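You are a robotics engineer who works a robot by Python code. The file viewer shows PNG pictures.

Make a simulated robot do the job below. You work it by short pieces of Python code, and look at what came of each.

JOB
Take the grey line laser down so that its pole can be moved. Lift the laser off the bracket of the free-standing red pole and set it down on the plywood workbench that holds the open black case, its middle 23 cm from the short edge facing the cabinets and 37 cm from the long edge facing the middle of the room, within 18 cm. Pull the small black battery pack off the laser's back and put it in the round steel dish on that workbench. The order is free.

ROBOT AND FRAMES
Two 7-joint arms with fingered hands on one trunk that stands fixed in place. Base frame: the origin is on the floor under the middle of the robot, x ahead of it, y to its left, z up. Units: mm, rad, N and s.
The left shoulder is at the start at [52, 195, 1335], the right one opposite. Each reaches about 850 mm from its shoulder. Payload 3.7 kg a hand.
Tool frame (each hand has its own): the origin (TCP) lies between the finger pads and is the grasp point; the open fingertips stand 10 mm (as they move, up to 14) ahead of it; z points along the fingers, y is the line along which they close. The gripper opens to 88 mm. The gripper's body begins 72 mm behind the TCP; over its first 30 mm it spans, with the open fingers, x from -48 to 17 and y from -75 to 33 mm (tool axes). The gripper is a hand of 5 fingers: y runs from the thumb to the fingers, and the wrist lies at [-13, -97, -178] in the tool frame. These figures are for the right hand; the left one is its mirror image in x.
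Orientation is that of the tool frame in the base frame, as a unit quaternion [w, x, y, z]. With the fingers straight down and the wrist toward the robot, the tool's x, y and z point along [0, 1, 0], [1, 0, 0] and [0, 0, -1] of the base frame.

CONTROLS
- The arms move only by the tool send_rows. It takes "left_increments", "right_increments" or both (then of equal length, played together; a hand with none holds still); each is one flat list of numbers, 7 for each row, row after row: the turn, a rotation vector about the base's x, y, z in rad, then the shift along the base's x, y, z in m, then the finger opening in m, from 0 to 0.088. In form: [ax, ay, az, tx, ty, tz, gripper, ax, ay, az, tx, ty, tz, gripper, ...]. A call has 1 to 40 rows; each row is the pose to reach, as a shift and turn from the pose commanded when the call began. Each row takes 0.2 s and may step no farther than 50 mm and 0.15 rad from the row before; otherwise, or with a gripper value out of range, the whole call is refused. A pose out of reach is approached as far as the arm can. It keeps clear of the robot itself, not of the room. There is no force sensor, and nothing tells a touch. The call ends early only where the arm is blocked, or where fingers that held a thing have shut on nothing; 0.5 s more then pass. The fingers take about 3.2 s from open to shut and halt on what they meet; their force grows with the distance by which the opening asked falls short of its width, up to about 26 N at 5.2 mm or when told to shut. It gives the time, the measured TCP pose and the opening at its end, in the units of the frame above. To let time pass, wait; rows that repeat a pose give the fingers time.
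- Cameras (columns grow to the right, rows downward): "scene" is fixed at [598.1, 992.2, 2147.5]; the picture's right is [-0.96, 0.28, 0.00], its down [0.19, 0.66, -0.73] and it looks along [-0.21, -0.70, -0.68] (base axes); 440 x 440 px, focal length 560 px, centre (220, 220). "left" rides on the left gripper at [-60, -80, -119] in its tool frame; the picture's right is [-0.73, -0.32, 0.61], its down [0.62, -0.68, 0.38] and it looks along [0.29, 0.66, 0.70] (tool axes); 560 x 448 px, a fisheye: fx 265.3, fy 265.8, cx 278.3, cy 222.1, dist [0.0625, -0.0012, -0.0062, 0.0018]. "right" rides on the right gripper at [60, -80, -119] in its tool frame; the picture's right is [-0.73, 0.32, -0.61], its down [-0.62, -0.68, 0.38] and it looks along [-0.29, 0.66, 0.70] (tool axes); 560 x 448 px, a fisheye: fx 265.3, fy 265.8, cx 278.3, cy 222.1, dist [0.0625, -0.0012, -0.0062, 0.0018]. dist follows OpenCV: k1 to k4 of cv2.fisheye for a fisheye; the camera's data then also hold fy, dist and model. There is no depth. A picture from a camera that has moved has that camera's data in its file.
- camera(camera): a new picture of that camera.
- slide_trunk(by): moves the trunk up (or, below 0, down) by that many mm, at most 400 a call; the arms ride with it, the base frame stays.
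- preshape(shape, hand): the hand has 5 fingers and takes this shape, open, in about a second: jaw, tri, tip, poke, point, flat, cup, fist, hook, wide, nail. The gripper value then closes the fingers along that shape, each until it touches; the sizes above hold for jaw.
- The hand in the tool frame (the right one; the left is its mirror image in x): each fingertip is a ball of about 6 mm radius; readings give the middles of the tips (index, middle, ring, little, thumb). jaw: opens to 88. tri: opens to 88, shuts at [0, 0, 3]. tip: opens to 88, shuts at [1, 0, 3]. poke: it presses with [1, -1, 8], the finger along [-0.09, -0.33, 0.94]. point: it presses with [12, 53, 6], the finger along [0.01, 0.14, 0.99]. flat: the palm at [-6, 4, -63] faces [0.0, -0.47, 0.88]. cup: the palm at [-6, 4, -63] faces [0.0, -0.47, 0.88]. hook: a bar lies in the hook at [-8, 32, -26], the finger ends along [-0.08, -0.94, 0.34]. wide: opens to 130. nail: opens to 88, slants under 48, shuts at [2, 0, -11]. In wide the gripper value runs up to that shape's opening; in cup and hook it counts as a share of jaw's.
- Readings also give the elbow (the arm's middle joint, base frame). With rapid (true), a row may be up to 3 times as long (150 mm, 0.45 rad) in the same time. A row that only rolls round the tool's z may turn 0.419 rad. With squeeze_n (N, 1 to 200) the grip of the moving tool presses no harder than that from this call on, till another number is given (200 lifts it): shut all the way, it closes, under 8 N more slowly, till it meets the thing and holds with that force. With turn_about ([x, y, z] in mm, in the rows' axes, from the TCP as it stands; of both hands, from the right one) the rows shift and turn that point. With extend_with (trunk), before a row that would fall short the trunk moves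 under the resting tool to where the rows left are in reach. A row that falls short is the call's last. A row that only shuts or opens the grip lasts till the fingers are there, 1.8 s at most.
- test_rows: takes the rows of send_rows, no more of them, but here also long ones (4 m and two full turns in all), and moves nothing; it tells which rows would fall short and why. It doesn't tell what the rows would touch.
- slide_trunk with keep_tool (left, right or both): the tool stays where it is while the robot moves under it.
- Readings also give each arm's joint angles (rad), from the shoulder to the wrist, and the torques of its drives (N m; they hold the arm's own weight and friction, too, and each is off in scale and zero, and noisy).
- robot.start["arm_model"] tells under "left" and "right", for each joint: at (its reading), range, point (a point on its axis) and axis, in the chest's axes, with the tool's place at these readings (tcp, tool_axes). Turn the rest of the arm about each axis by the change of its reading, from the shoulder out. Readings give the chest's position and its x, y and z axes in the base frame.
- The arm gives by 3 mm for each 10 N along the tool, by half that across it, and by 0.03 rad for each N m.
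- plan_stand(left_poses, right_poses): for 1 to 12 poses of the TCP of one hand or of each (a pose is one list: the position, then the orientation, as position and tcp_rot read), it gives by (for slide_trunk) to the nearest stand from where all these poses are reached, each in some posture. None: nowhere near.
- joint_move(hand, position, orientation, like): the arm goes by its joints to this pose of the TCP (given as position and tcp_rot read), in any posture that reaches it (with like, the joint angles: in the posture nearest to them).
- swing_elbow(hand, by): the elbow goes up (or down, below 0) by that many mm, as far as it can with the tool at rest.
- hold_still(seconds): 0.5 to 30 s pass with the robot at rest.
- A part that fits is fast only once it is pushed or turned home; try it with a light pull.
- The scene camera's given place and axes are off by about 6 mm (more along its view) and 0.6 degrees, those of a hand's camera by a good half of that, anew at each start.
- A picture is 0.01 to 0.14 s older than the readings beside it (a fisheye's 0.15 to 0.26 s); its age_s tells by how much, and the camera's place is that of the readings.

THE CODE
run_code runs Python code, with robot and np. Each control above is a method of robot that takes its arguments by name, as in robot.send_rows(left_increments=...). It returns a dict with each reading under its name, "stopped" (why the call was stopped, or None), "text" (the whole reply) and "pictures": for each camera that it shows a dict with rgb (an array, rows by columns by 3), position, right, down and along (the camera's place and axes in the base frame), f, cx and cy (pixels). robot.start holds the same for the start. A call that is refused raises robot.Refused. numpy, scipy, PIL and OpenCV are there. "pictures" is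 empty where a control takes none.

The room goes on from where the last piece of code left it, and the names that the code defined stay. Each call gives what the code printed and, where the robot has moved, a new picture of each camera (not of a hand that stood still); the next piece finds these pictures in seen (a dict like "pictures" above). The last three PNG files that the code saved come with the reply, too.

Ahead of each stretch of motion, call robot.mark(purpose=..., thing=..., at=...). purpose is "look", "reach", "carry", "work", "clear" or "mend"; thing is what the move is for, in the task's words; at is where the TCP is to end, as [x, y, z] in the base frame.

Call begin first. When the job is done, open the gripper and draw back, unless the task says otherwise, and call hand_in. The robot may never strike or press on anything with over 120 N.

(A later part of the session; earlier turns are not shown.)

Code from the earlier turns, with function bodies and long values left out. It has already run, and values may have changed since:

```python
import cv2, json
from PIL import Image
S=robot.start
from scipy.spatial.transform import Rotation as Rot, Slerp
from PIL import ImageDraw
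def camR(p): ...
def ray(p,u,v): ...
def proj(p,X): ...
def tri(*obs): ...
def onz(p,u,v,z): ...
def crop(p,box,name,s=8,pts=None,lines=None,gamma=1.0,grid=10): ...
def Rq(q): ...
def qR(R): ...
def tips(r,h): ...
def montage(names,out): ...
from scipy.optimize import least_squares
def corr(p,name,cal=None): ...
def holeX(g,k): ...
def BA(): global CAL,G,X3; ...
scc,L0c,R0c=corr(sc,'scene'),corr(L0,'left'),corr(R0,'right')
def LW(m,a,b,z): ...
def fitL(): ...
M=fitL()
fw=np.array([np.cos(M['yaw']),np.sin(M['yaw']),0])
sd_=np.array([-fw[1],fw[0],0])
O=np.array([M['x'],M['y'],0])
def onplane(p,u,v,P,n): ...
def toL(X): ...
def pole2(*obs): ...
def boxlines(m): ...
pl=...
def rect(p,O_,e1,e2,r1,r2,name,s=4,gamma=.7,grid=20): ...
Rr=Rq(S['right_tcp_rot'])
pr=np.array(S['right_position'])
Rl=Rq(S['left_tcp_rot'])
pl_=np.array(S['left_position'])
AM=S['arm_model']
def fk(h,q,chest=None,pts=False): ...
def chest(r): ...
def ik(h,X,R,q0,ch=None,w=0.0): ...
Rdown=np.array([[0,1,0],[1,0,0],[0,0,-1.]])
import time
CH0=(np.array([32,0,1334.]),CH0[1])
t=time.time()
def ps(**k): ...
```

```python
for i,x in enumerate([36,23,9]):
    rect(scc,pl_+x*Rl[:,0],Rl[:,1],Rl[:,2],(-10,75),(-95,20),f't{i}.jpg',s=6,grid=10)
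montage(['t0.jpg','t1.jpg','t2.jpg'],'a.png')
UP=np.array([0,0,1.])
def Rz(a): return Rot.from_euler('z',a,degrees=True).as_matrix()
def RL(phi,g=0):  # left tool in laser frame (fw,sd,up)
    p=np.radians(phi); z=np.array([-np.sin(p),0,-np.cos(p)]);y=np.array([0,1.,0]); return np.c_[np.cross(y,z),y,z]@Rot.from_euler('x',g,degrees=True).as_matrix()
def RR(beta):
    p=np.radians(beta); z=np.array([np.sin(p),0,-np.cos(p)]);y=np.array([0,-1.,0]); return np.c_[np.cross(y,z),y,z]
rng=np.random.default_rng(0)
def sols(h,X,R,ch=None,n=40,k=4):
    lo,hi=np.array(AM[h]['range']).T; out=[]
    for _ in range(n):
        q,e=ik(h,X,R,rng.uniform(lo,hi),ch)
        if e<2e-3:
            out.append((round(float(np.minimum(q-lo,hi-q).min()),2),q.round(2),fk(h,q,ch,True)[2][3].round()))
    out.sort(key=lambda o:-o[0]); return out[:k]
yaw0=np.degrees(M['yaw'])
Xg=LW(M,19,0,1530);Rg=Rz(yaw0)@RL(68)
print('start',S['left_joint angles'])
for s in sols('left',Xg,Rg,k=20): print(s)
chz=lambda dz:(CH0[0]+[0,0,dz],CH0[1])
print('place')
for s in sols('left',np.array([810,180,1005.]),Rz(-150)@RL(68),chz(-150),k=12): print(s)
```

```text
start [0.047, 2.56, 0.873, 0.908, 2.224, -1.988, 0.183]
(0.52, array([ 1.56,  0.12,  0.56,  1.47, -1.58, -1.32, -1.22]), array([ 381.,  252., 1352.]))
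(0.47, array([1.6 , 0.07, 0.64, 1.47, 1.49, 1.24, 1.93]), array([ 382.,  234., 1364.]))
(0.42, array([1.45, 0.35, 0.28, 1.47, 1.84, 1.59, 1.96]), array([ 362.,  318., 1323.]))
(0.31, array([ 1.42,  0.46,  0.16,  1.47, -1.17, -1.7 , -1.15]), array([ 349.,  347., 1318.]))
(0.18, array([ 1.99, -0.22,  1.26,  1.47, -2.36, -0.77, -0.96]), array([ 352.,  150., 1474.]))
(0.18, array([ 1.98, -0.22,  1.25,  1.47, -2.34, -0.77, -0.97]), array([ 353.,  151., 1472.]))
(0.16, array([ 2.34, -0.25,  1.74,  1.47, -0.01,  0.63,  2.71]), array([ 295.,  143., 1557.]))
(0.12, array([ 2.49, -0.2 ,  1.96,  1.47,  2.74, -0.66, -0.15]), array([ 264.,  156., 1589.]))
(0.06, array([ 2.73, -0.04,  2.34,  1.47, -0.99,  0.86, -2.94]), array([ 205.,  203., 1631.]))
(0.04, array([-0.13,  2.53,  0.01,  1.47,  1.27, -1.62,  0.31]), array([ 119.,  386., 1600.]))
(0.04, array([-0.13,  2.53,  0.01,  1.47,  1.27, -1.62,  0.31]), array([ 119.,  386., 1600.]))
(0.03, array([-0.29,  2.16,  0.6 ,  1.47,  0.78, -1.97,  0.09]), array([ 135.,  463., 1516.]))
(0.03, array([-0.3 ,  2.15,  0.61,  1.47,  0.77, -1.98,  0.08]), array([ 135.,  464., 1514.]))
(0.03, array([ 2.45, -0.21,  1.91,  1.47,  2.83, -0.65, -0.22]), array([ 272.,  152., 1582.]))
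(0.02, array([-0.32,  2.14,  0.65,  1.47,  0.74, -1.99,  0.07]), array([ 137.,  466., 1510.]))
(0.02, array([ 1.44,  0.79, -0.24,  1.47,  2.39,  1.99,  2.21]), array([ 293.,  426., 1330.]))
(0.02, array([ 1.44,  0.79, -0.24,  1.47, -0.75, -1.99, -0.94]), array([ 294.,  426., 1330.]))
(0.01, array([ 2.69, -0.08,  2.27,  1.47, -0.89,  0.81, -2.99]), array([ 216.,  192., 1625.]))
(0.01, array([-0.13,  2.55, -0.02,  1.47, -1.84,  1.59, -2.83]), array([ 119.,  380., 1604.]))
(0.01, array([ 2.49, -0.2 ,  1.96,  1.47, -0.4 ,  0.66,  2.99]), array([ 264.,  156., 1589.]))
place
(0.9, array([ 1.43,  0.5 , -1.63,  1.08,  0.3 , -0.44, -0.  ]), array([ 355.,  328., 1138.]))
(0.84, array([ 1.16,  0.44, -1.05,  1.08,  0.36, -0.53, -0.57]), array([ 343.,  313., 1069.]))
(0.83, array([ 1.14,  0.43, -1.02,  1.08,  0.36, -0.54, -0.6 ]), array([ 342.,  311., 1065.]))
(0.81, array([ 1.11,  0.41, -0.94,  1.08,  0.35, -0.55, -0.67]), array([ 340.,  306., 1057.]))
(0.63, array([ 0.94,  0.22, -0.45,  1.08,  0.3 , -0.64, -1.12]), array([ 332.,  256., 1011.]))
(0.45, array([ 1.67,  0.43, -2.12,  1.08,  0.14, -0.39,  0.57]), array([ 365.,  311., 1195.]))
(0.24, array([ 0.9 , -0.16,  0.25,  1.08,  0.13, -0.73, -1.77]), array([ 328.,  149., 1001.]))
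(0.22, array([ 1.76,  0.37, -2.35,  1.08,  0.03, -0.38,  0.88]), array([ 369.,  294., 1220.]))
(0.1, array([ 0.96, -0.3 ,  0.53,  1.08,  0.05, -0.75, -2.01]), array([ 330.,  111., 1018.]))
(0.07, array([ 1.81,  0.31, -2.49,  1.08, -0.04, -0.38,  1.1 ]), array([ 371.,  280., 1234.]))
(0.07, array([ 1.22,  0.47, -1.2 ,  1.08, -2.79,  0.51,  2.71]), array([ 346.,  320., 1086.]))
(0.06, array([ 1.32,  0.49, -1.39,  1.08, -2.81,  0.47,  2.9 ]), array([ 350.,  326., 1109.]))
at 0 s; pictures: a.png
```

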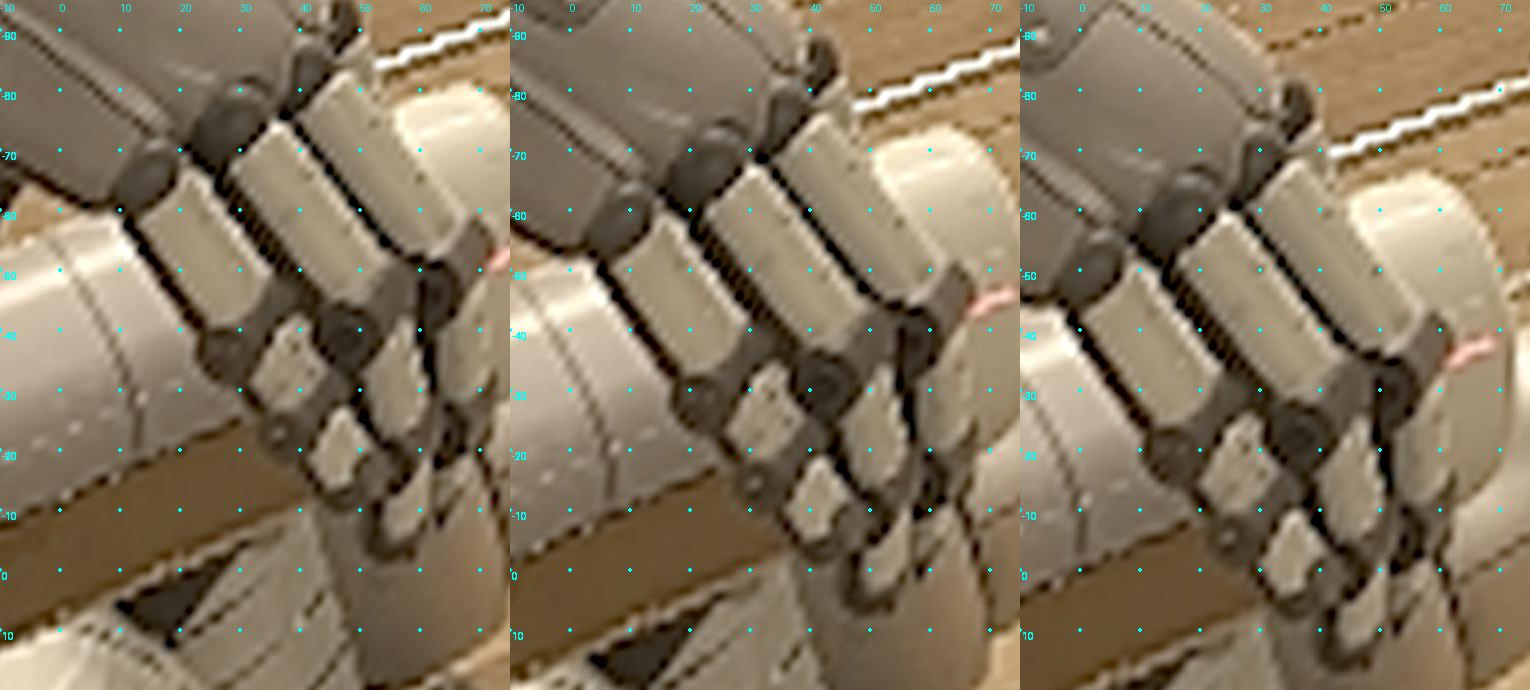

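```python
POLE=pl[:2]
def handpts(h):
    s=-1 if h=='left' else 1
    return np.array([[0,-57,5],[5*s,60,5],[-36*s,55,-16],[-9*s,62,-33],[-48*s,14,-65],[20*s,33,-66],[63*s,-87,-127],[-13*s,-55,-120]])
def clear_laser(Pw):
    Q=np.c_[(Pw-O)@fw,(Pw-O)@sd_,Pw[:,2]]
    d=np.maximum(0,np.maximum([-50,-29,1440]-Q,Q-[37,29,1590])); return np.linalg.norm(d,axis=1).min()
def jpath(h,qa,qb,n=21,show=False,ch=None):
    Xa=fk(h,qa,ch)[0];Xb=fk(h,qb,ch)[0];dev=0;low=1e9;cp=1e9;cl=1e9;Ln=0;prev=Xa;Rp=fk(h,qa,ch)[1];rot=0
    for t in np.linspace(0,1,n):
        X,R,P,A=fk(h,np.array(qa)*(1-t)+np.array(qb)*t,ch,True)
        u=np.clip((X-Xa)@(Xb-Xa)/np.sum((Xb-Xa)**2),0,1);dev=max(dev,np.linalg.norm(X-Xa-u*(Xb-Xa)));low=min(low,X[2])
        hp=X+handpts(h)@R.T; fa=np.linspace(P[3],P[5],7)
        cp=min(cp,np.linalg.norm(hp[:,:2]-POLE,axis=1).min()-16,np.linalg.norm(fa[:,:2]-POLE,axis=1).min()-76)
        cl=min(cl,clear_laser(hp),clear_laser(fa)-60);Ln+=np.linalg.norm(X-prev);prev=X
        rot+=Rot.from_matrix(R@Rp.T).magnitude();Rp=R
        if show: print(round(t,2),X.round(),R[:,2].round(2),P[3].round(),P[5].round())
    return dict(dev=round(dev),sink=round(min(Xa[2],Xb[2])-low),pole=round(cp),laser=round(cl),len=round(Ln),rot=round(rot,2))
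qs=np.array(S['left_joint angles'])
Rg=Rz(yaw0)@RL(72,6)
print(RL(72,6).round(2))
for back in [70,110]:
  Xp=LW(M,18+back,0,1531+back*.2)
  for s in sorted(sols('left',Xp,Rg,n=60,k=60),key=lambda s:(s[1][5]>0,s[1][2]))[::2]:
    print(back,s,jpath('left',qs,s[1]))
```

```text
[[-0.31 -0.1  -0.95]
 [ 0.    0.99 -0.1 ]
 [ 0.95 -0.03 -0.31]]
70 (0.01, array([ 2.65,  0.72, -2.56,  1.23,  0.94, -2.  ,  0.12]), array([ 198.,  403., 1551.])) {'dev': 317, 'sink': 290, 'pole': -56, 'laser': -59, 'len': 1131, 'rot': 2.97}
70 (0.01, array([ 2.65,  0.72, -2.56,  1.23,  0.94, -2.  ,  0.12]), array([ 198.,  403., 1551.])) {'dev': 317, 'sink': 290, 'pole': -56, 'laser': -59, 'len': 1131, 'rot': 2.97}
70 (0.02, array([ 1.55,  0.6 , -0.33,  1.24, -0.97, -1.98, -0.9 ]), array([ 333.,  375., 1354.])) {'dev': 355, 'sink': 200, 'pole': -72, 'laser': -60, 'len': 1064, 'rot': 2.06}
70 (0.04, array([ 1.55,  0.59, -0.31,  1.24, -0.99, -1.97, -0.91]), array([ 334.,  372., 1353.])) {'dev': 356, 'sink': 202, 'pole': -73, 'laser': -60, 'len': 1066, 'rot': 2.05}
70 (0.23, array([ 1.51,  0.39,  0.  ,  1.24, -1.31, -1.78, -1.  ]), array([ 360.,  323., 1343.])) {'dev': 370, 'sink': 216, 'pole': -66, 'laser': -60, 'len': 1118, 'rot': 2.04}
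70 (0.34, array([ 1.52,  0.3 ,  0.15,  1.24, -1.45, -1.67, -1.02]), array([ 370.,  296., 1345.])) {'dev': 374, 'sink': 223, 'pole': -66, 'laser': -60, 'len': 1140, 'rot': 2.05}
70 (0.01, array([-0.41,  2.56,  0.3 ,  1.23,  1.19, -1.85,  0.21]), array([ 192.,  372., 1581.])) {'dev': 26, 'sink': 0, 'pole': 168, 'laser': 53, 'len': 330, 'rot': 1.56}
70 (0.01, array([-0.41,  2.56,  0.3 ,  1.23,  1.19, -1.85,  0.21]), array([ 192.,  372., 1581.])) {'dev': 26, 'sink': 0, 'pole': 168, 'laser': 53, 'len': 330, 'rot': 1.56}
70 (0.38, array([ 1.65, -0.02,  0.65,  1.24, -1.96, -1.31, -0.97]), array([ 382.,  207., 1383.])) {'dev': 411, 'sink': 257, 'pole': -57, 'laser': -56, 'len': 1259, 'rot': 2.36}
70 (0.19, array([ 1.9 , -0.21,  1.15,  1.23, -2.5 , -1.04, -0.75]), array([ 363.,  151., 1449.])) {'dev': 463, 'sink': 305, 'pole': -49, 'laser': -51, 'len': 1412, 'rot': 3.07}
70 (0.09, array([ 2.62, -0.03,  2.48,  1.23,  2.17, -1.18,  0.14]), array([ 240.,  204., 1610.])) {'dev': 551, 'sink': 218, 'pole': -38, 'laser': -2, 'len': 1458, 'rot': 5.16}
70 (0.1, array([ 1.53,  0.53, -0.2 ,  1.24,  2.04,  1.91,  2.19]), array([ 344.,  357., 1348.])) {'dev': 345, 'sink': 0, 'pole': -73, 'laser': -60, 'len': 943, 'rot': 5.16}
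70 (0.01, array([-0.4 ,  2.56,  0.3 ,  1.24, -1.95,  1.85, -2.93]), array([ 191.,  372., 1581.])) {'dev': 314, 'sink': 40, 'pole': 168, 'laser': 52, 'len': 1241, 'rot': 7.8}
70 (0.03, array([-0.41,  2.54,  0.33,  1.24, -1.98,  1.87, -2.94]), array([ 192.,  375., 1578.])) {'dev': 313, 'sink': 40, 'pole': 167, 'laser': 51, 'len': 1243, 'rot': 7.81}
70 (0.25, array([ 1.79, -0.15,  0.94,  1.24,  0.87,  1.13,  2.28]), array([ 374.,  169., 1420.])) {'dev': 384, 'sink': 40, 'pole': -55, 'laser': -54, 'len': 1091, 'rot': 5.18}
70 (0.17, array([ 1.94, -0.23,  1.22,  1.24,  0.56,  1.01,  2.44]), array([ 358.,  146., 1460.])) {'dev': 426, 'sink': 76, 'pole': -47, 'laser': -53, 'len': 1215, 'rot': 5.21}
70 (0.01, array([ 2.38, -0.22,  1.98,  1.24, -0.39,  0.97,  2.99]), array([ 291.,  150., 1563.])) {'dev': 590, 'sink': 238, 'pole': -60, 'laser': -22, 'len': 1718, 'rot': 5.41}
70 (0.01, array([ 2.38, -0.22,  1.99,  1.24, -0.39,  0.97,  2.99]), array([ 291.,  151., 1563.])) {'dev': 594, 'sink': 238, 'pole': -60, 'laser': -20, 'len': 1725, 'rot': 5.41}
70 (0.01, array([ 2.63, -0.01,  2.5 ,  1.24, -1.  ,  1.2 , -2.99]), array([ 238.,  208., 1611.])) {'dev': 711, 'sink': 415, 'pole': -43, 'laser': -4, 'len': 2150, 'rot': 5.94}
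110 (0.01, array([ 2.58,  0.61, -2.56,  1.11,  1.02, -1.98,  0.13]), array([ 226.,  371., 1558.])) {'dev': 343, 'sink': 312, 'pole': -62, 'laser': -45, 'len': 1175, 'rot': 3.08}
110 (0.01, array([ 2.58,  0.61, -2.55,  1.11,  1.02, -1.98,  0.12]), array([ 226.,  371., 1558.])) {'dev': 343, 'sink': 311, 'pole': -62, 'laser': -46, 'len': 1174, 'rot': 3.07}
110 (0.02, array([ 2.57,  0.61, -2.54,  1.11,  1.  , -1.99,  0.12]), array([ 227.,  373., 1557.])) {'dev': 346, 'sink': 312, 'pole': -62, 'laser': -45, 'len': 1175, 'rot': 3.08}
110 (0.07, array([ 1.6 ,  0.46, -0.28,  1.11, -1.1 , -1.94, -0.87]), array([ 353.,  336., 1368.])) {'dev': 407, 'sink': 242, 'pole': -55, 'laser': -60, 'len': 1162, 'rot': 2.19}
110 (0.4, array([ 1.59,  0.16,  0.26,  1.11, -1.64, -1.61, -0.94]), array([ 379.,  254., 1368.])) {'dev': 430, 'sink': 268, 'pole': -59, 'laser': -56, 'len': 1252, 'rot': 2.25}
110 (0.42, array([ 1.6 ,  0.13,  0.3 ,  1.11, -1.68, -1.58, -0.94]), array([ 380.,  248., 1370.])) {'dev': 435, 'sink': 273, 'pole': -57, 'laser': -55, 'len': 1265, 'rot': 2.27}
110 (0.01, array([-0.55,  2.56,  0.54,  1.11,  1.06, -1.96,  0.14]), array([ 225.,  366., 1563.])) {'dev': 15, 'sink': 0, 'pole': 205, 'laser': 88, 'len': 315, 'rot': 1.54}
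110 (0.01, array([-0.55,  2.56,  0.54,  1.11,  1.06, -1.96,  0.14]), array([ 225.,  366., 1563.])) {'dev': 15, 'sink': 0, 'pole': 205, 'laser': 88, 'len': 315, 'rot': 1.54}
110 (0.01, array([-0.55,  2.56,  0.54,  1.11,  1.06, -1.96,  0.14]), array([ 225.,  366., 1563.])) {'dev': 15, 'sink': 0, 'pole': 205, 'laser': 88, 'len': 315, 'rot': 1.54}
110 (0.35, array([ 1.69, -0.05,  0.65,  1.11, -2.03, -1.37, -0.87]), array([ 380.,  196., 1396.])) {'dev': 457, 'sink': 295, 'pole': -63, 'laser': -42, 'len': 1340, 'rot': 2.51}
110 (0.04, array([ 2.33, -0.23,  1.96,  1.11,  2.82, -1.09, -0.19]), array([ 302.,  147., 1550.])) {'dev': 486, 'sink': 161, 'pole': -59, 'laser': -13, 'len': 1249, 'rot': 5.07}
110 (0.07, array([ 2.56, -0.05,  2.5 ,  1.11,  2.22, -1.27,  0.09]), array([ 258.,  197., 1597.])) {'dev': 560, 'sink': 222, 'pole': -61, 'laser': 0, 'len': 1464, 'rot': 5.13}
110 (0.18, array([ 1.57,  0.36, -0.09,  1.11,  1.85,  1.83,  2.23]), array([ 365.,  310., 1363.])) {'dev': 381, 'sink': 8, 'pole': -56, 'laser': -60, 'len': 1019, 'rot': 5.18}
110 (0.28, array([1.57, 0.26, 0.08, 1.11, 1.69, 1.73, 2.21]), array([ 373.,  284., 1362.])) {'dev': 383, 'sink': 11, 'pole': -57, 'laser': -60, 'len': 1027, 'rot': 5.19}
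110 (0.44, array([1.61, 0.11, 0.33, 1.11, 1.43, 1.56, 2.21]), array([ 381.,  242., 1371.])) {'dev': 386, 'sink': 21, 'pole': -57, 'laser': -54, 'len': 1046, 'rot': 5.19}
110 (0.33, array([ 1.71, -0.07,  0.68,  1.11,  1.08,  1.35,  2.28]), array([ 380.,  192., 1399.])) {'dev': 408, 'sink': 43, 'pole': -62, 'laser': -41, 'len': 1116, 'rot': 5.2}
110 (0.27, array([ 1.77, -0.13,  0.85,  1.11,  0.91,  1.27,  2.33]), array([ 375.,  173., 1417.])) {'dev': 424, 'sink': 56, 'pole': -69, 'laser': -36, 'len': 1165, 'rot': 5.2}
at 0 s; pictures: none, as the robot has not moved
```

```python
CMD={'left':(np.array(S['left_position']),Rq(S['left_tcp_rot'])),'right':(np.array(S['right_position']),Rq(S['right_tcp_rot']))}
def rows(h,poses):
    X0,R0_=CMD[h]; out=[]
    for X,R,g in poses:
        out+=list(Rot.from_matrix(R@R0_.T).as_rotvec())+list((np.array(X)-X0)/1000)+[g/1000]
    return [float(v) for v in out]
RLg=RL(72,0)
def LP(X,psi,g=88): return (np.array(X,float),Rz(psi)@RLg,g)
pre=[LP(LW(M,90,0,1560),yaw0),LP(LW(M,18,0,1531),yaw0),LP(LW(M,18,0,1570),yaw0),LP(LW(M,100,0,1570),yaw0-5)]
for name,via in dict(direct=[LP([500,420,1480],-90),LP([530,280,1340],-150)],
                     inner=[LP([420,480,1470],-90),LP([450,380,1370],-140)],
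                     inner2=[LP([400,450,1470],-90),LP([420,300,1330],-160)]).items():
    r=robot.test_rows(left_increments=rows('left',pre+via+[LP([540,150,1220],-200),LP([780,180,1080],-150)]))
    print(name,r['text'],'\n')
print(r.keys())
```

```text
direct left hand would fall short: row 8 (row 8: joint 1, 2 at its end (1 is at the shoulder); short by 115.0 mm and 0.384 rad; another posture of the arm reaches the last pose; with extend_with the robot looks for a place from which the rows are in reach)
left fingertips at the last pose, as now bent (base frame): [[806.0, 138.0, 1075.0], [811.0, 140.0, 1088.0], [813.0, 140.0, 1102.0], [802.0, 136.0, 1119.0], [757.0, 224.0, 1080.0]] 

inner every row is in reach
left fingertips at the last pose, as now bent (base frame): [[806.0, 138.0, 1075.0], [811.0, 140.0, 1088.0], [813.0, 140.0, 1102.0], [802.0, 136.0, 1119.0], [757.0, 224.0, 1080.0]] 

inner2 left hand would fall short: row 6, 7 (row 6: joint 4 at its end (1 is at the shoulder); short by 107.0 mm and 0.663 rad; another posture of the arm reaches the last pose; with extend_with the robot looks for a place from which the rows are in reach)
left fingertips at the last pose, as now bent (base frame): [[806.0, 138.0, 1075.0], [811.0, 140.0, 1088.0], [813.0, 140.0, 1102.0], [802.0, 136.0, 1119.0], [757.0, 224.0, 1080.0]] 

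dict_keys(['stopped', 'text', 'left hand would fall short', 'left fingertips at the last pose, as now bent (base frame)', 'pictures'])
at 0 s; pictures: scene
```

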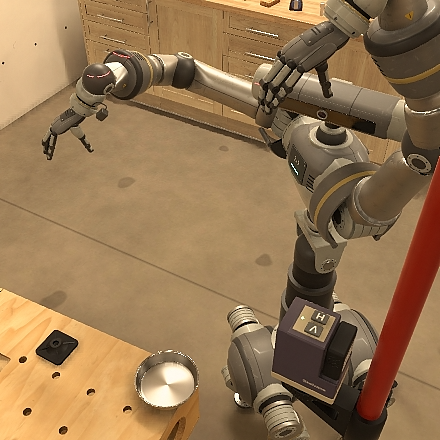

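```python
def interp(pa,pb,n):
    sl=Slerp([0,1],Rot.from_matrix([pa[1],pb[1]]))
    return [(pa[0]*(1-t)+pb[0]*t,sl(t).as_matrix(),pa[2]*(1-t)+pb[2]*t) for t in np.linspace(0,1,n+1)[1:]]
def track(h,q,poses,ch=None,k=0.08):
    lo,hi=np.array(AM[h]['range']).T; Q=[];em=0
    for X,R,g in poses:
        q,e=ik(h,X,R,q,ch)
        for _ in range(2):
            x,r,P,A=fk(h,q,ch,True);J=np.r_[np.cross(A,x-P).T/300,A.T];nv=np.linalg.svd(J)[2][-1]
            gr=(1/(hi-q+.05)**2-1/(q-lo+.05)**2)@nv
            q,e=ik(h,X,R,q-nv*np.clip(gr*.02,-k,k),ch)
        Q.append(q);em=max(em,e)
    return np.array(Q),em
qr=np.array(S['right_joint angles'])
for XL in [[520,150,1250],[520,80,1250],[470,150,1280]]:
  XL=np.array(XL,float)
  for psi in [-180,-200,-220]:
    sl=sols('left',XL,Rz(psi)@RLg,n=25,k=1)
    print(XL,psi,'L',sl)
    for beta in [30,50,70]:
        XR=XL+Rz(psi)@[-55,0,35];Rr_=Rz(psi)@RR(beta)
        Q,e=track('right',qr,interp((*CMD['right'],88),(XR,Rr_,70),20))
        r=robot.test_rows(right_increments=rows('right',[(XR-60*Rr_[:,2],Rr_,70),(XR,Rr_,70),(XR+[0,0,80],Rr_,70)]))
        print('   ',beta,round(e,3),Q[-1].round(2),fk('right',Q[-1],None,True)[2][3].round(),r['text'].split('\n')[0][:110])
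```

```text
[ 520.  150. 1250.] -180 L [(0.18, array([ 0.44,  0.71, -0.2 ,  2.33,  0.92, -1.03, -1.2 ]), array([ 187.,  407., 1113.]))]
    30 0.796 [ 1.21  0.04 -0.62  0.93 -1.52  1.74 -2.99] [ 371. -192. 1236.] right hand would fall short: row 1, 2, 3 (row 1: joint 7 at its end (1 is at the shoulder); short by 191.0 mm 
    50 0.655 [ 1.21 -0.1  -0.49  0.67 -1.46  1.85 -2.99] [ 370. -148. 1241.] right hand would fall short: row 1, 2, 3 (row 1: joint 7 at its end (1 is at the shoulder); short by 198.0 mm 
    70 0.445 [ 1.26 -0.22 -0.41  0.5  -1.37  1.91 -2.99] [ 367. -112. 1260.] right hand would fall short: row 1, 2, 3 (row 1: joint 7 at its end (1 is at the shoulder); short by 202.0 mm 
[ 520.  150. 1250.] -200 L [(0.38, array([ 1.39,  1.29, -1.41,  2.14,  2.11, -0.31, -1.99]), array([ 171.,  507., 1316.]))]
    30 0.506 [ 1.24  0.07 -0.63  1.   -1.67  1.63 -2.99] [ 374. -202. 1245.] right hand would fall short: row 1, 2, 3 (row 1: joint 7 at its end (1 is at the shoulder); short by 116.0 mm 
    50 0.333 [ 1.27 -0.04 -0.53  0.87 -1.55  1.67 -2.99] [ 376. -167. 1258.] right hand would fall short: row 1, 2, 3 (row 1: joint 7 at its end (1 is at the shoulder); short by 125.0 mm 
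    70 0.196 [ 1.26 -0.14 -0.34  0.61 -1.5   1.76 -2.99] [ 372. -139. 1257.] right hand would fall short: row 1, 2, 3 (row 1: joint 7 at its end (1 is at the shoulder); short by 127.0 mm 
[ 520.  150. 1250.] -220 L [(0.63, array([ 1.09,  1.17, -1.02,  1.88, -0.65,  0.82,  0.66]), array([ 195.,  491., 1276.]))]
    30 0.001 [ 1.51  0.21 -1.11  1.21 -1.42  1.25 -2.88] [ 383. -238. 1323.] every row is in reach
    50 0.001 [ 1.33  0.14 -0.85  1.09 -1.36  1.34 -2.89] [ 379. -220. 1272.] every row is in reach
    70 0.001 [ 1.21  0.09 -0.69  0.98 -1.24  1.37 -2.87] [ 371. -204. 1236.] right hand would fall short: row 1 (row 1: joint 7 at its end (1 is at the shoulder); short by 5.0 mm and 0.01
[ 520.   80. 1250.] -180 L [(0.17, array([ 0.88,  0.89, -0.83,  2.35,  0.58, -0.87, -0.64]), array([ 239.,  439., 1204.]))]
    30 0.799 [ 1.23  0.2  -0.81  1.14 -1.23  1.74 -2.99] [ 370. -241. 1242.] right hand would fall short: row 1, 2, 3 (row 1: joint 7 at its end (1 is at the shoulder); short by 161.0 mm 
    50 0.453 [ 1.24 -0.07 -0.4   1.03 -1.5   2.   -2.99] [ 374. -159. 1251.] right hand would fall short: row 1, 2, 3 (row 1: joint 7 at its end (1 is at the shoulder); short by 165.0 mm 
    70 0.319 [ 1.28 -0.09 -0.44  0.73 -1.29  2.   -2.99] [ 375. -152. 1261.] right hand would fall short: row 1, 2, 3 (row 1: joint 7 at its end (1 is at the shoulder); short by 164.0 mm 
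[ 520.   80. 1250.] -200 L [(0.33, array([ 1.98,  1.07, -2.1 ,  2.19,  0.07, -0.04,  0.19]), array([ 227.,  474., 1391.]))]
    30 0.572 [ 1.11  0.14 -0.42  1.1  -1.72  1.8  -2.99] [ 361. -228. 1210.] right hand would fall short: row 1, 2, 3 (row 1: joint 7 at its end (1 is at the shoulder); short by 102.0 mm 
    50 0.407 [ 1.14 -0.07 -0.15  0.86 -1.79  1.96 -2.99] [ 365. -168. 1219.] right hand would fall short: row 1, 2, 3 (row 1: joint 7 at its end (1 is at the shoulder); short by 105.0 mm 
    70 0.196 [ 1.23 -0.05 -0.3   0.64 -1.46  1.86 -2.99] [ 374. -171. 1246.] right hand would fall short: row 1, 2, 3 (row 1: joint 7 at its end (1 is at the shoulder); short by 107.0 mm 
[ 520.   80. 1250.] -220 L [(0.56, array([ 1.65,  1.08, -1.71,  1.95, -0.35,  0.52,  0.46]), array([ 235.,  475., 1343.]))]
    30 0.001 [ 1.41  0.34 -0.96  1.32 -1.46  1.37 -2.92] [ 373. -282. 1298.] every row is in reach
    50 0.001 [ 1.26  0.25 -0.71  1.18 -1.38  1.47 -2.91] [ 370. -259. 1252.] every row is in reach
    70 0.001 [ 1.16  0.2  -0.6   1.07 -1.23  1.48 -2.86] [ 363. -245. 1223.] every row is in reach
[ 470.  150. 1280.] -180 L [(0.01, array([ 1.99,  1.35, -1.95,  2.5 , -2.66,  0.5 ,  2.99]), array([ 150.,  513., 1364.]))]
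    30 0.758 [ 1.21 -0.   -0.66  0.93 -1.4   1.8  -2.99] [ 371. -175. 1236.] right hand would fall short: row 1, 2, 3 (row 1: joint 7 at its end (1 is at the shoulder); short by 173.0 mm 
    50 0.36 [ 1.28 -0.24 -0.35  0.98 -1.6   2.   -2.99] [ 367. -106. 1266.] right hand would fall short: row 1, 2, 3 (row 1: joint 7 at its end (1 is at the shoulder); short by 178.0 mm 
    70 0.212 [ 1.32 -0.27 -0.32  0.67 -1.44  2.   -2.99] [ 367.  -98. 1279.] right hand would fall short: row 1, 2, 3 (row 1: joint 7 at its end (1 is at the shoulder); short by 177.0 mm 
[ 470.  150. 1280.] -200 L [(0.2, array([ 1.26,  1.4 , -1.18,  2.31, -1.23,  0.36,  1.42]), array([ 134.,  519., 1319.]))]
    30 0.258 [ 1.29  0.01 -0.59  1.14 -1.68  1.7  -2.99] [ 378. -180. 1263.] right hand would fall short: row 1, 2, 3 (row 1: joint 7 at its end (1 is at the shoulder); short by 78.0 mm a
    50 0.151 [ 1.24 -0.17 -0.31  0.92 -1.72  1.85 -2.99] [ 370. -130. 1253.] right hand would fall short: row 1, 2, 3 (row 1: joint 7 at its end (1 is at the shoulder); short by 80.0 mm a
    70 0.01 [ 1.28 -0.22 -0.24  0.71 -1.57  1.85 -2.99] [ 370. -116. 1268.] right hand would fall short: row 1, 2 (row 1: joint 7 at its end (1 is at the shoulder); short by 76.0 mm and 
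[ 470.  150. 1280.] -220 L [(0.44, array([ 0.53,  0.83, -0.1 ,  2.07,  1.97, -1.22, -1.98]), array([ 192.,  438., 1152.]))]
    30 0.0 [ 1.61  0.31 -1.22  1.44 -1.33  1.16 -2.71] [ 377. -271. 1355.] every row is in reach
    50 0.0 [ 1.42  0.3  -1.05  1.36 -1.19  1.18 -2.72] [ 376. -268. 1299.] every row is in reach
    70 0.0 [ 1.25  0.26 -0.9   1.31 -1.06  1.17 -2.71] [ 368. -259. 1246.] every row is in reach
at 0 s; pictures: scene
```

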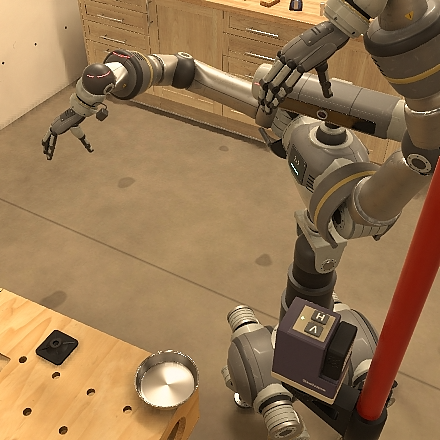

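```python
from scipy.interpolate import PchipInterpolator, CubicSpline
from scipy.ndimage import gaussian_filter1d
def dense(wps,n=60,sm=0):
    out=[wps[0]]
    for a,b in zip(wps[:-1],wps[1:]):
        k=max(2,int(max(np.linalg.norm(a[0]-b[0]),300*Rot.from_matrix(a[1]@b[1].T).magnitude())/2))
        out+=interp(a,b,k)
    if sm:
        X=np.array([np.r_[o[0],o[2]] for o in out]);q=Rot.from_matrix([o[1] for o in out]).as_quat()
        for i in range(1,len(q)):
            if q[i]@q[i-1]<0:q[i]*=-1
        A=np.c_[X,q];pad=int(2*sm)+1;A=np.r_[[A[0]]*pad,A,[A[-1]]*pad];A=gaussian_filter1d(A,sm/2,axis=0,mode='nearest')
        out=[(a[:3],Rot.from_quat(a[4:]).as_matrix(),min(a[3],88)) for a in A]
    return out
def timed(D,v=40,w=.13,n=None,ramp=2.5):
    c=np.r_[0,np.cumsum([max(np.linalg.norm(a[0]-b[0])/v,Rot.from_matrix(a[1]@b[1].T).magnitude()/w,1e-9) for a,b in zip(D[:-1],D[1:])])]
    n=n or int(np.ceil(c[-1]+ramp)); t=np.linspace(0,n,50*n+1); sp=np.minimum(1,np.minimum(t,n-t)/ramp); s=np.cumsum(sp);s=s/s[-1]*c[-1]
    out=[]
    for si in s[50::50]:
        i=min(np.searchsorted(c,si),len(c)-1);u=np.clip((si-c[i-1])/(c[i]-c[i-1]),0,1);a,b=D[i-1],D[i]
        out.append((a[0]*(1-u)+b[0]*u,Slerp([0,1],Rot.from_matrix([a[1],b[1]]))(u).as_matrix(),min(88,max(0,a[2]*(1-u)+b[2]*u))))
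    return out
RLg=RL(72,5)
Rg=Rz(yaw0)@RLg; Xg=LW(M,20.5,1.5,1531); Xpre=LW(M,85,1.5,1552)
ap=timed(dense([(*CMD['left'],88),(Xpre,Rg,88)]))
print(len(ap),robot.test_rows(left_increments=rows('left',ap+[(Xg,Rg,88),(Xg+[0,0,40],Rg,88)]))['text'])
print([round(clear_laser(X+handpts('left')@R.T)) for X,R,g in ap])
WL=np.array([13,-97,-178.])
def WP(W,psi,g=0): R=Rz(psi)@RLg; return (np.array(W,float)-R@WL,R,g)
print('wrist at grasp',Xg+Rg@WL)
pre=[(Xpre,Rg,88),(Xg,Rg,88),(Xg+[0,0,40],Rg,0),(Xg+[0,0,40]+60*fw,Rg,0)]
XP=np.array([490,130,1280.]);PSI=-232
print('wrist at pull',XP+Rz(PSI)@RLg@WL)
for name,via in dict(a=[WP([340,360,1500],-110),WP([330,380,1380],-170)],b=[WP([380,360,1520],-110),WP([370,360,1400],-170)],c=[WP([310,350,1490],-110),WP([310,370,1380],-170)],d=[WP([460,360,1540],-110),WP([470,340,1440],-170)]).items():
    print(name,[v[0].round() for v in via])
    for xx in [790,815,840]:
        r=robot.test_rows(left_increments=rows('left',pre+via+[LP(XP,PSI),LP([xx,185,1060],-155),LP([xx,185,1006],-155)]))
        print('  ',xx,r['text'].split('\n')[0][:150])
for beta in [60,70,80]:
    XR=XP+Rz(PSI)@[-61,0,33];Rr_=Rz(PSI)@RR(beta)
    for dpsi in [-232,-255,-275]:
        Rd=Rz(dpsi)@RR(beta-90)
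        r=robot.test_rows(right_increments=rows('right',[(XR-70*Rr_[:,2],Rr_,70),(XR,Rr_,70),(XR+[0,0,80],Rr_,70),(np.array([515,272,1060.]),Rd,50),(np.array([515,272,970.]),Rd,50)]))
        print(beta,dpsi,r['text'].split('\n')[0][:150])
```

```text
14 every row is in reach
left fingertips at the last pose, as now bent (base frame): [[414.0, 637.0, 1564.0], [411.0, 642.0, 1577.0], [410.0, 643.0, 1592.0], [418.0, 634.0, 1609.0], [350.0, 561.0, 1572.0]]
[255, 239, 213, 188, 163, 139, 117, 95, 80, 69, 58, 50, 50, 51]
wrist at grasp [ 448.0348729   420.41608068 1600.77191173]
wrist at pull [ 447.61678926  316.0041499  1349.77191173]
a [array([ 475.,  495., 1430.]), array([ 514.,  330., 1310.])]
   790 every row is in reach
   815 every row is in reach
   840 left hand would fall short: row 9 (row 9: the arm is stretched; short by 19.0 mm and 0.0 rad; the last pose is in reach with the trunk moved by -100.0
b [array([ 515.,  495., 1450.]), array([ 554.,  310., 1330.])]
   790 left hand would fall short: row 8, 9 (row 8: joint 1, 2 at its end (1 is at the shoulder); short by 131.0 mm and 0.506 rad; another posture of the arm
   815 left hand would fall short: row 8, 9 (row 8: joint 1, 2 at its end (1 is at the shoulder); short by 150.0 mm and 0.541 rad; another posture of the arm
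   840 left hand would fall short: row 8, 9 (row 8: joint 1, 2 at its end (1 is at the shoulder); short by 170.0 mm and 0.593 rad; the last pose is in reach 
c [array([ 445.,  485., 1420.]), array([ 494.,  320., 1310.])]
   790 every row is in reach
   815 every row is in reach
   840 left hand would fall short: row 9 (row 9: the arm is stretched; short by 20.0 mm and 0.0 rad; the last pose is in reach with the trunk moved by -100.0
d [array([ 595.,  495., 1470.]), array([ 654.,  290., 1370.])]
   790 left hand would fall short: row 8, 9 (row 8: joint 1, 2 at its end (1 is at the shoulder); short by 131.0 mm and 0.506 rad; another posture of the arm
   815 left hand would fall short: row 8, 9 (row 8: joint 1, 2 at its end (1 is at the shoulder); short by 150.0 mm and 0.541 rad; another posture of the arm
   840 left hand would fall short: row 8, 9 (row 8: joint 1, 2 at its end (1 is at the shoulder); short by 170.0 mm and 0.593 rad; the last pose is in reach 
60 -232 right hand would fall short: row 4, 5 (row 4: joint 2 at its end (1 is at the shoulder); short by 7.0 mm and 0.035 rad; the last pose is in reach with
60 -255 right hand would fall short: row 4, 5 (row 4: joint 2 at its end (1 is at the shoulder); short by 48.0 mm and 0.192 rad; no clear posture reaches the 
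60 -275 right hand would fall short: row 4, 5 (row 4: joint 2 at its end (1 is at the shoulder); short by 73.0 mm and 0.314 rad; no clear posture reaches the 
70 -232 every row is in reach
70 -255 right hand would fall short: row 4, 5 (row 4: joint 2 at its end (1 is at the shoulder); short by 25.0 mm and 0.105 rad; no clear posture reaches the 
70 -275 right hand would fall short: row 4, 5 (row 4: joint 2 at its end (1 is at the shoulder); short by 51.0 mm and 0.227 rad; no clear posture reaches the 
80 -232 every row is in reach
80 -255 right hand would fall short: row 5 (row 5: joint 2 at its end (1 is at the shoulder); short by 84.0 mm and 0.0 rad; the last pose is in reach with the
80 -275 right hand would fall short: row 4, 5 (row 4: joint 2 at its end (1 is at the shoulder); short by 28.0 mm and 0.122 rad; no clear posture reaches the
at 0 s; pictures: scene
```

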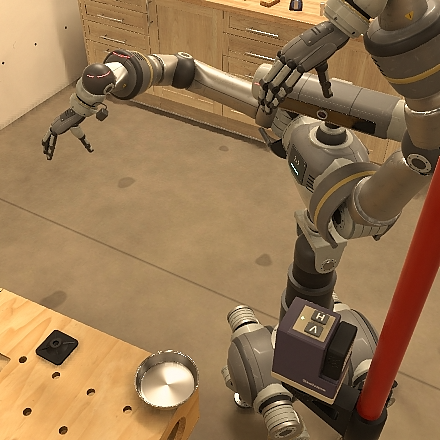

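```python
LAST=S
def report(r,hs=('left','right')):
    print('t',r['time_s'],'stopped',r['stopped'],'chest',r.get('chest position'))
    for h in hs:
        X=np.array(r[h+'_position']);R=Rq(r[h+'_tcp_rot'])
        print(h,X,'err',(X-CMD[h][0]).round(1),Rot.from_matrix(R@CMD[h][1].T).as_rotvec().round(3),'w',r[h+'_gripper_width'])
        print('  q',r[h+'_joint angles'],'elbow',r[h+'_elbow']);print('  tau',r[h+'_joint torques']);print('  tips',r[h+'_fingertips'])
def go(left=None,right=None,**k):
    global LAST
    a={}
    if left: a['left_increments']=rows('left',left)
    if right: a['right_increments']=rows('right',right)
    r=robot.send_rows(**a,**k); LAST=r
    if left: CMD['left']=(np.array(left[-1][0]),left[-1][1])
    if right: CMD['right']=(np.array(right[-1][0]),right[-1][1])
    report(r,[h for h,v in (('left',left),('right',right)) if v])
    ex={k:v for k,v in r.items() if k not in S}
    if ex: print(ex)
    return r
robot.mark(purpose='reach',thing='grey line laser',at=Xg.round().tolist())
r1=go(left=ap)
```

```text
t 3.3 stopped None chest [32.2, 0.1, 1336.1]
left [ 429.6  554.7 1550.5] err [ 1.9  0.6 -1.5] [ 0.001  0.003 -0.001] w 87.7
  q [-0.401, 2.545, 0.316, 1.229, 1.168, -1.841, 0.188] elbow [187.8, 375.1, 1581.7]
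  tau [11.94, 8.55, 4.54, -3.91, -0.64, 0.04, 0.11]
  tips [[-5.1, 49.0, 1.8], [9.2, 50.0, 2.6], [22.9, 49.8, 0.1], [35.8, 48.2, -15.8], [-0.1, -50.1, 0.7]]
{"left joints allow a turn about the tool's z of": [0.873, -0.524]}
at 3 s; pictures: scene, left
```

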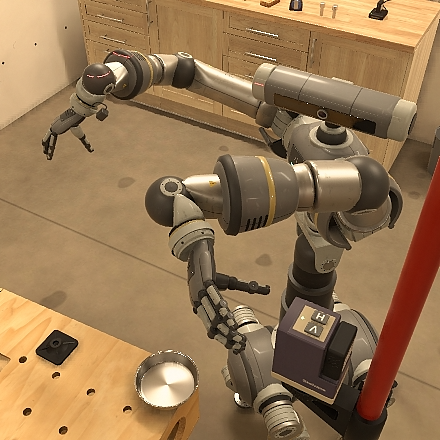

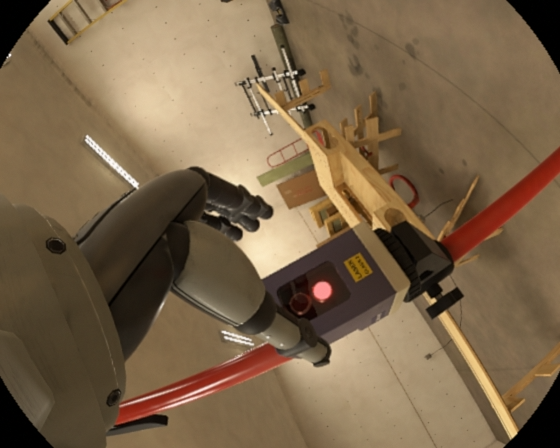

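```python
L1=seen['left'];S1=seen['scene'];L1c=corr(L1,'left');S1c=corr(S1,'scene')
print(L1['position'],np.array(r1['left_position'])+Rq(r1['left_tcp_rot'])@[-60,-80,-119])
crop(L1c,(240,190,470,380),'a.png',6,gamma=.65,lines=boxlines(M),pts=np.r_[tips(r1,'left'),[LW(M,0,-29,1560)]])
crop(L1c,(330,200,470,340),'c.png',8,gamma=.5)
crop(S1c,(180,250,370,420),'b.png',7,gamma=.65,pts=tips(r1,'left'))
```

```text
[ 479.   408.1 1532.1] [ 479.12715265  408.52968253 1531.9986638 ]
at 3 s; pictures: a.png, c.png, b.png
```

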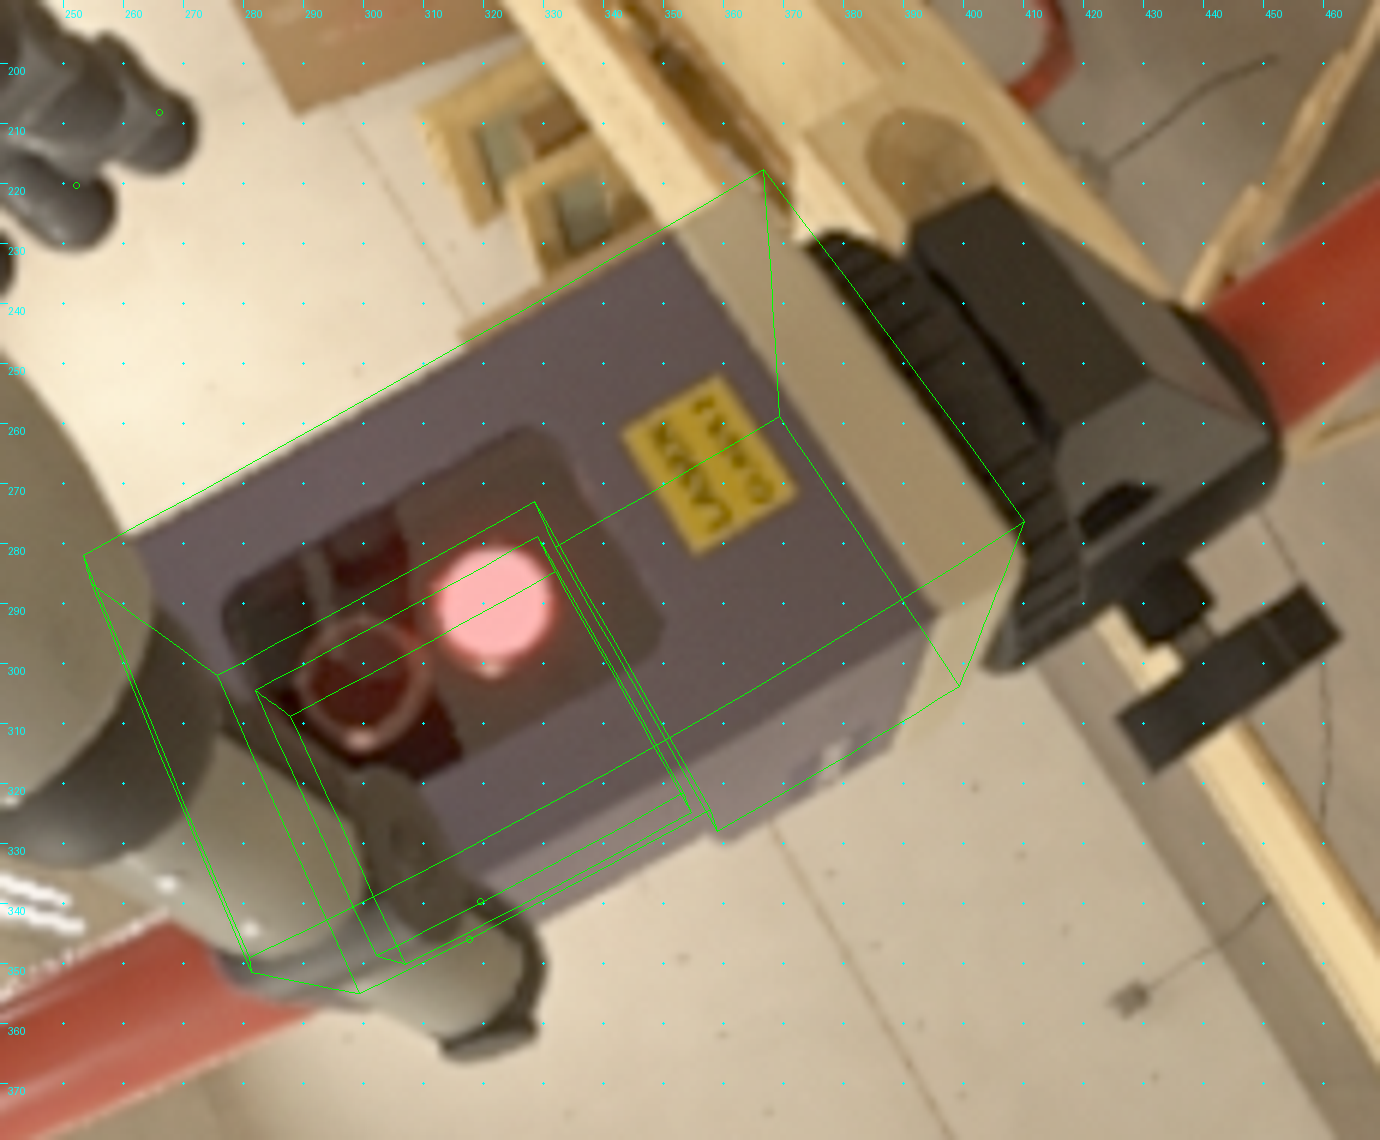

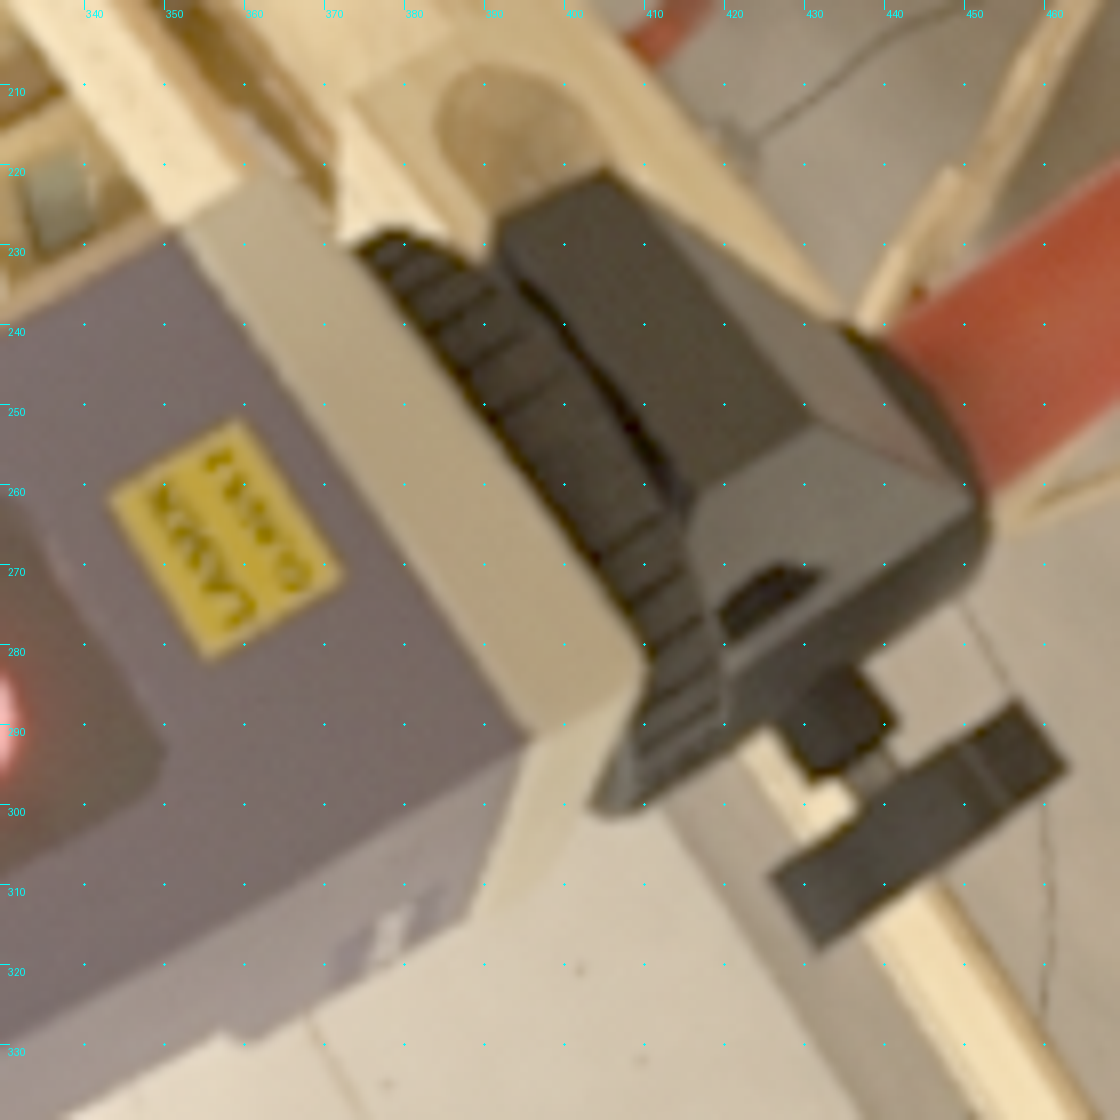

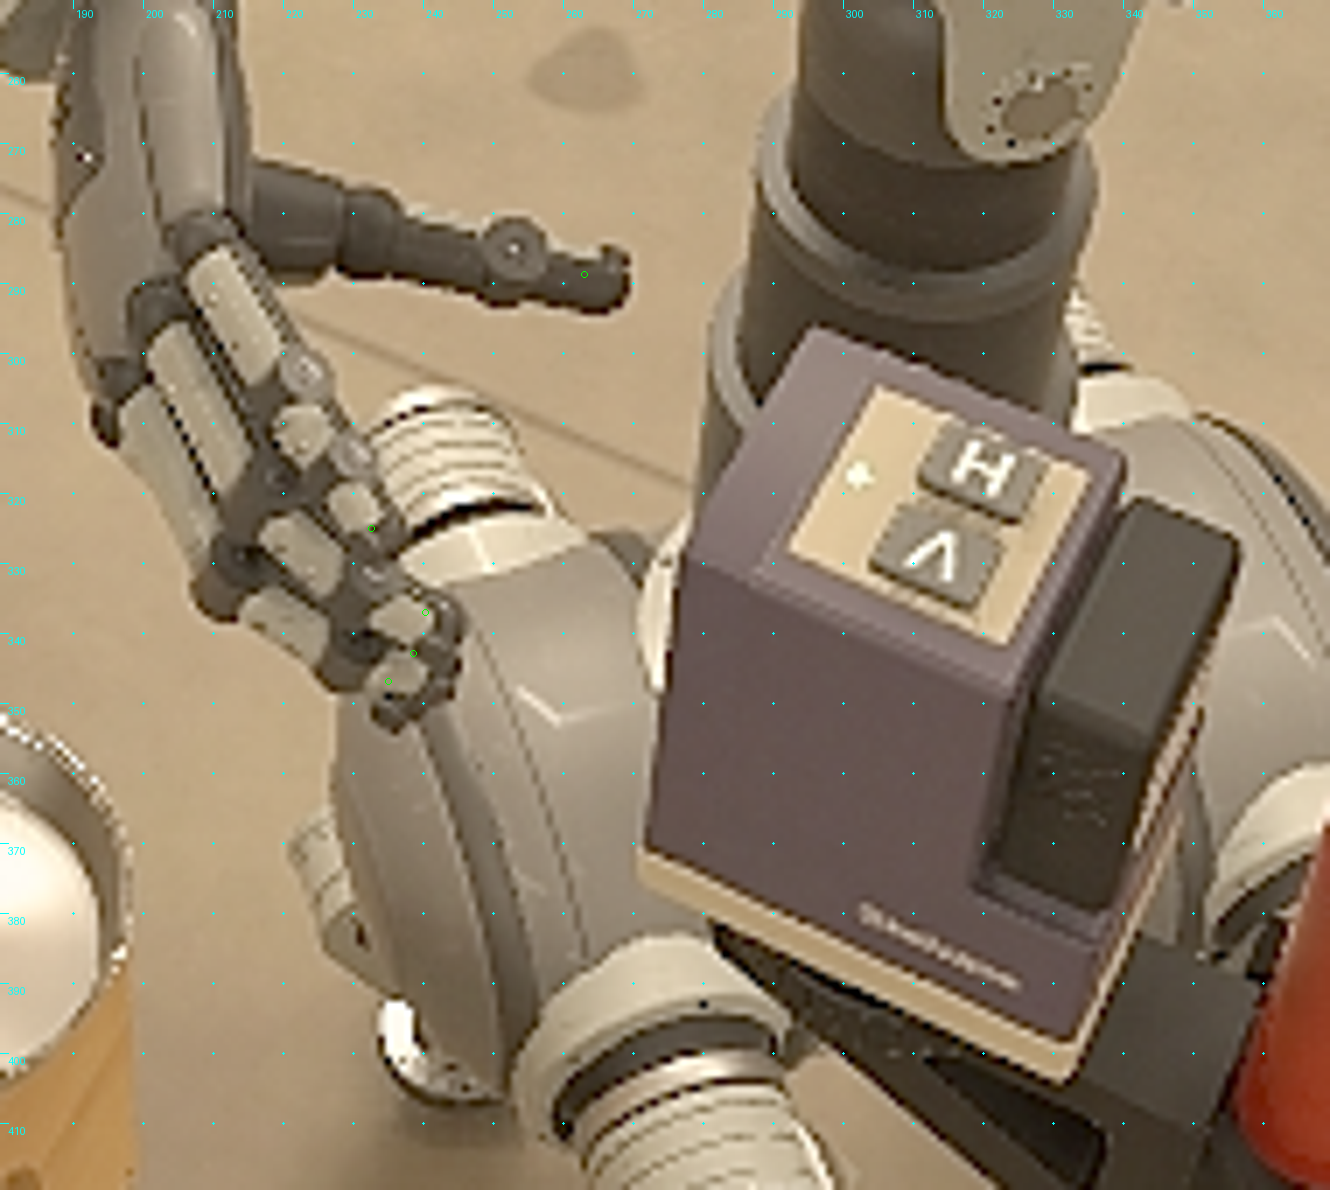

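```python
def refit_hand(p,r,h,obs,base=None):
    T=tips(r,h)
    def f(c):
        q=corr(p,h,{h:c}); return np.concatenate([c[:3]/2.3,c[3:]/.004]+[(proj(q,T[i])[0]-uv)/s for i,uv,s in obs])
    c=least_squares(f,np.zeros(6),x_scale='jac').x; return c
cL=refit_hand(L1,r1,'left',[(0,(265.5,211.8),.8),(1,(251.8,224.3),.8),(4,(318,352.5),2)]);print(cL)
for nm,L in [('cal',L1c),('tips',corr(L1,'left',{'left':cL})),('nom',L1)]:
    a=tri((L0c,241.3,343.5),(L,395.5,292));b=tri((scc,271,370.5),(L0c,221.5,333),(L,351.5,228));c=tri((L0c,227.5,387.7),(L,388,314));d=tri((L0c,246.7,343.5),(L,410.5,282))
    print(nm,[(toL(t[0]),t[1]) for t in (a,b,c,d)])
```

```text
[ 0.5297941  -0.94083885  0.82841405  0.00056877  0.00069657  0.00051007]
cal [(array([  36.5,  -32. , 1494.3]), [0.9, 0.9]), (array([  36.3,   29.4, 1492.8]), [1.4, 0.7, 0.9]), (array([ -50.2,  -31. , 1494.5]), [1.0, 1.0]), (array([  37.5,  -32.1, 1481.4]), [0.6, 0.6])]
tips [(array([  35.9,  -29.3, 1492.6]), [0.2, 0.2]), (array([  36.6,   30.5, 1492.3]), [0.7, 1.3, 0.9]), (array([ -51.5,  -27.9, 1492.9]), [0.1, 0.1]), (array([  36.8,  -29.6, 1479.7]), [0.2, 0.2])]
nom [(array([  36.1,  -30.3, 1493.6]), [0.2, 0.2]), (array([  36.5,   30.1, 1492.8]), [0.8, 1.3, 0.8]), (array([ -50.9,  -28.8, 1493.9]), [0.1, 0.1]), (array([  37.1,  -30.4, 1480.7]), [0.1, 0.1])]
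at 3 s; pictures: none, as the robot has not moved
```

```python
M['w']=29.8;M['af']=36.6;M['z0']=1479.5;M['ab']=-50.8
Xg=LW(M,20.5,2.0,1532)
r2=go(left=timed(dense([(*CMD['left'],88),(Xg,Rg,88)]),v=18,ramp=2))
```

```text
t 4.9 stopped None chest [32.3, 0.0, 1336.1]
left [ 383.2  599.2 1530.3] err [ 1.1 -0.4 -1.7] [-0.001  0.003 -0.   ] w 87.7
  q [-0.239, 2.409, 0.213, 1.401, 1.082, -1.822, 0.213] elbow [141.2, 410.4, 1572.6]
  tau [8.77, 11.95, 5.64, -4.32, -0.65, -0.04, 0.09]
  tips [[-5.1, 49.0, 1.8], [9.2, 50.0, 2.6], [22.9, 49.8, 0.1], [35.8, 48.2, -15.8], [-0.1, -50.1, 0.7]]
{"left joints allow a turn about the tool's z of": [1.222, -0.873]}
at 5 s; pictures: scene, left
```

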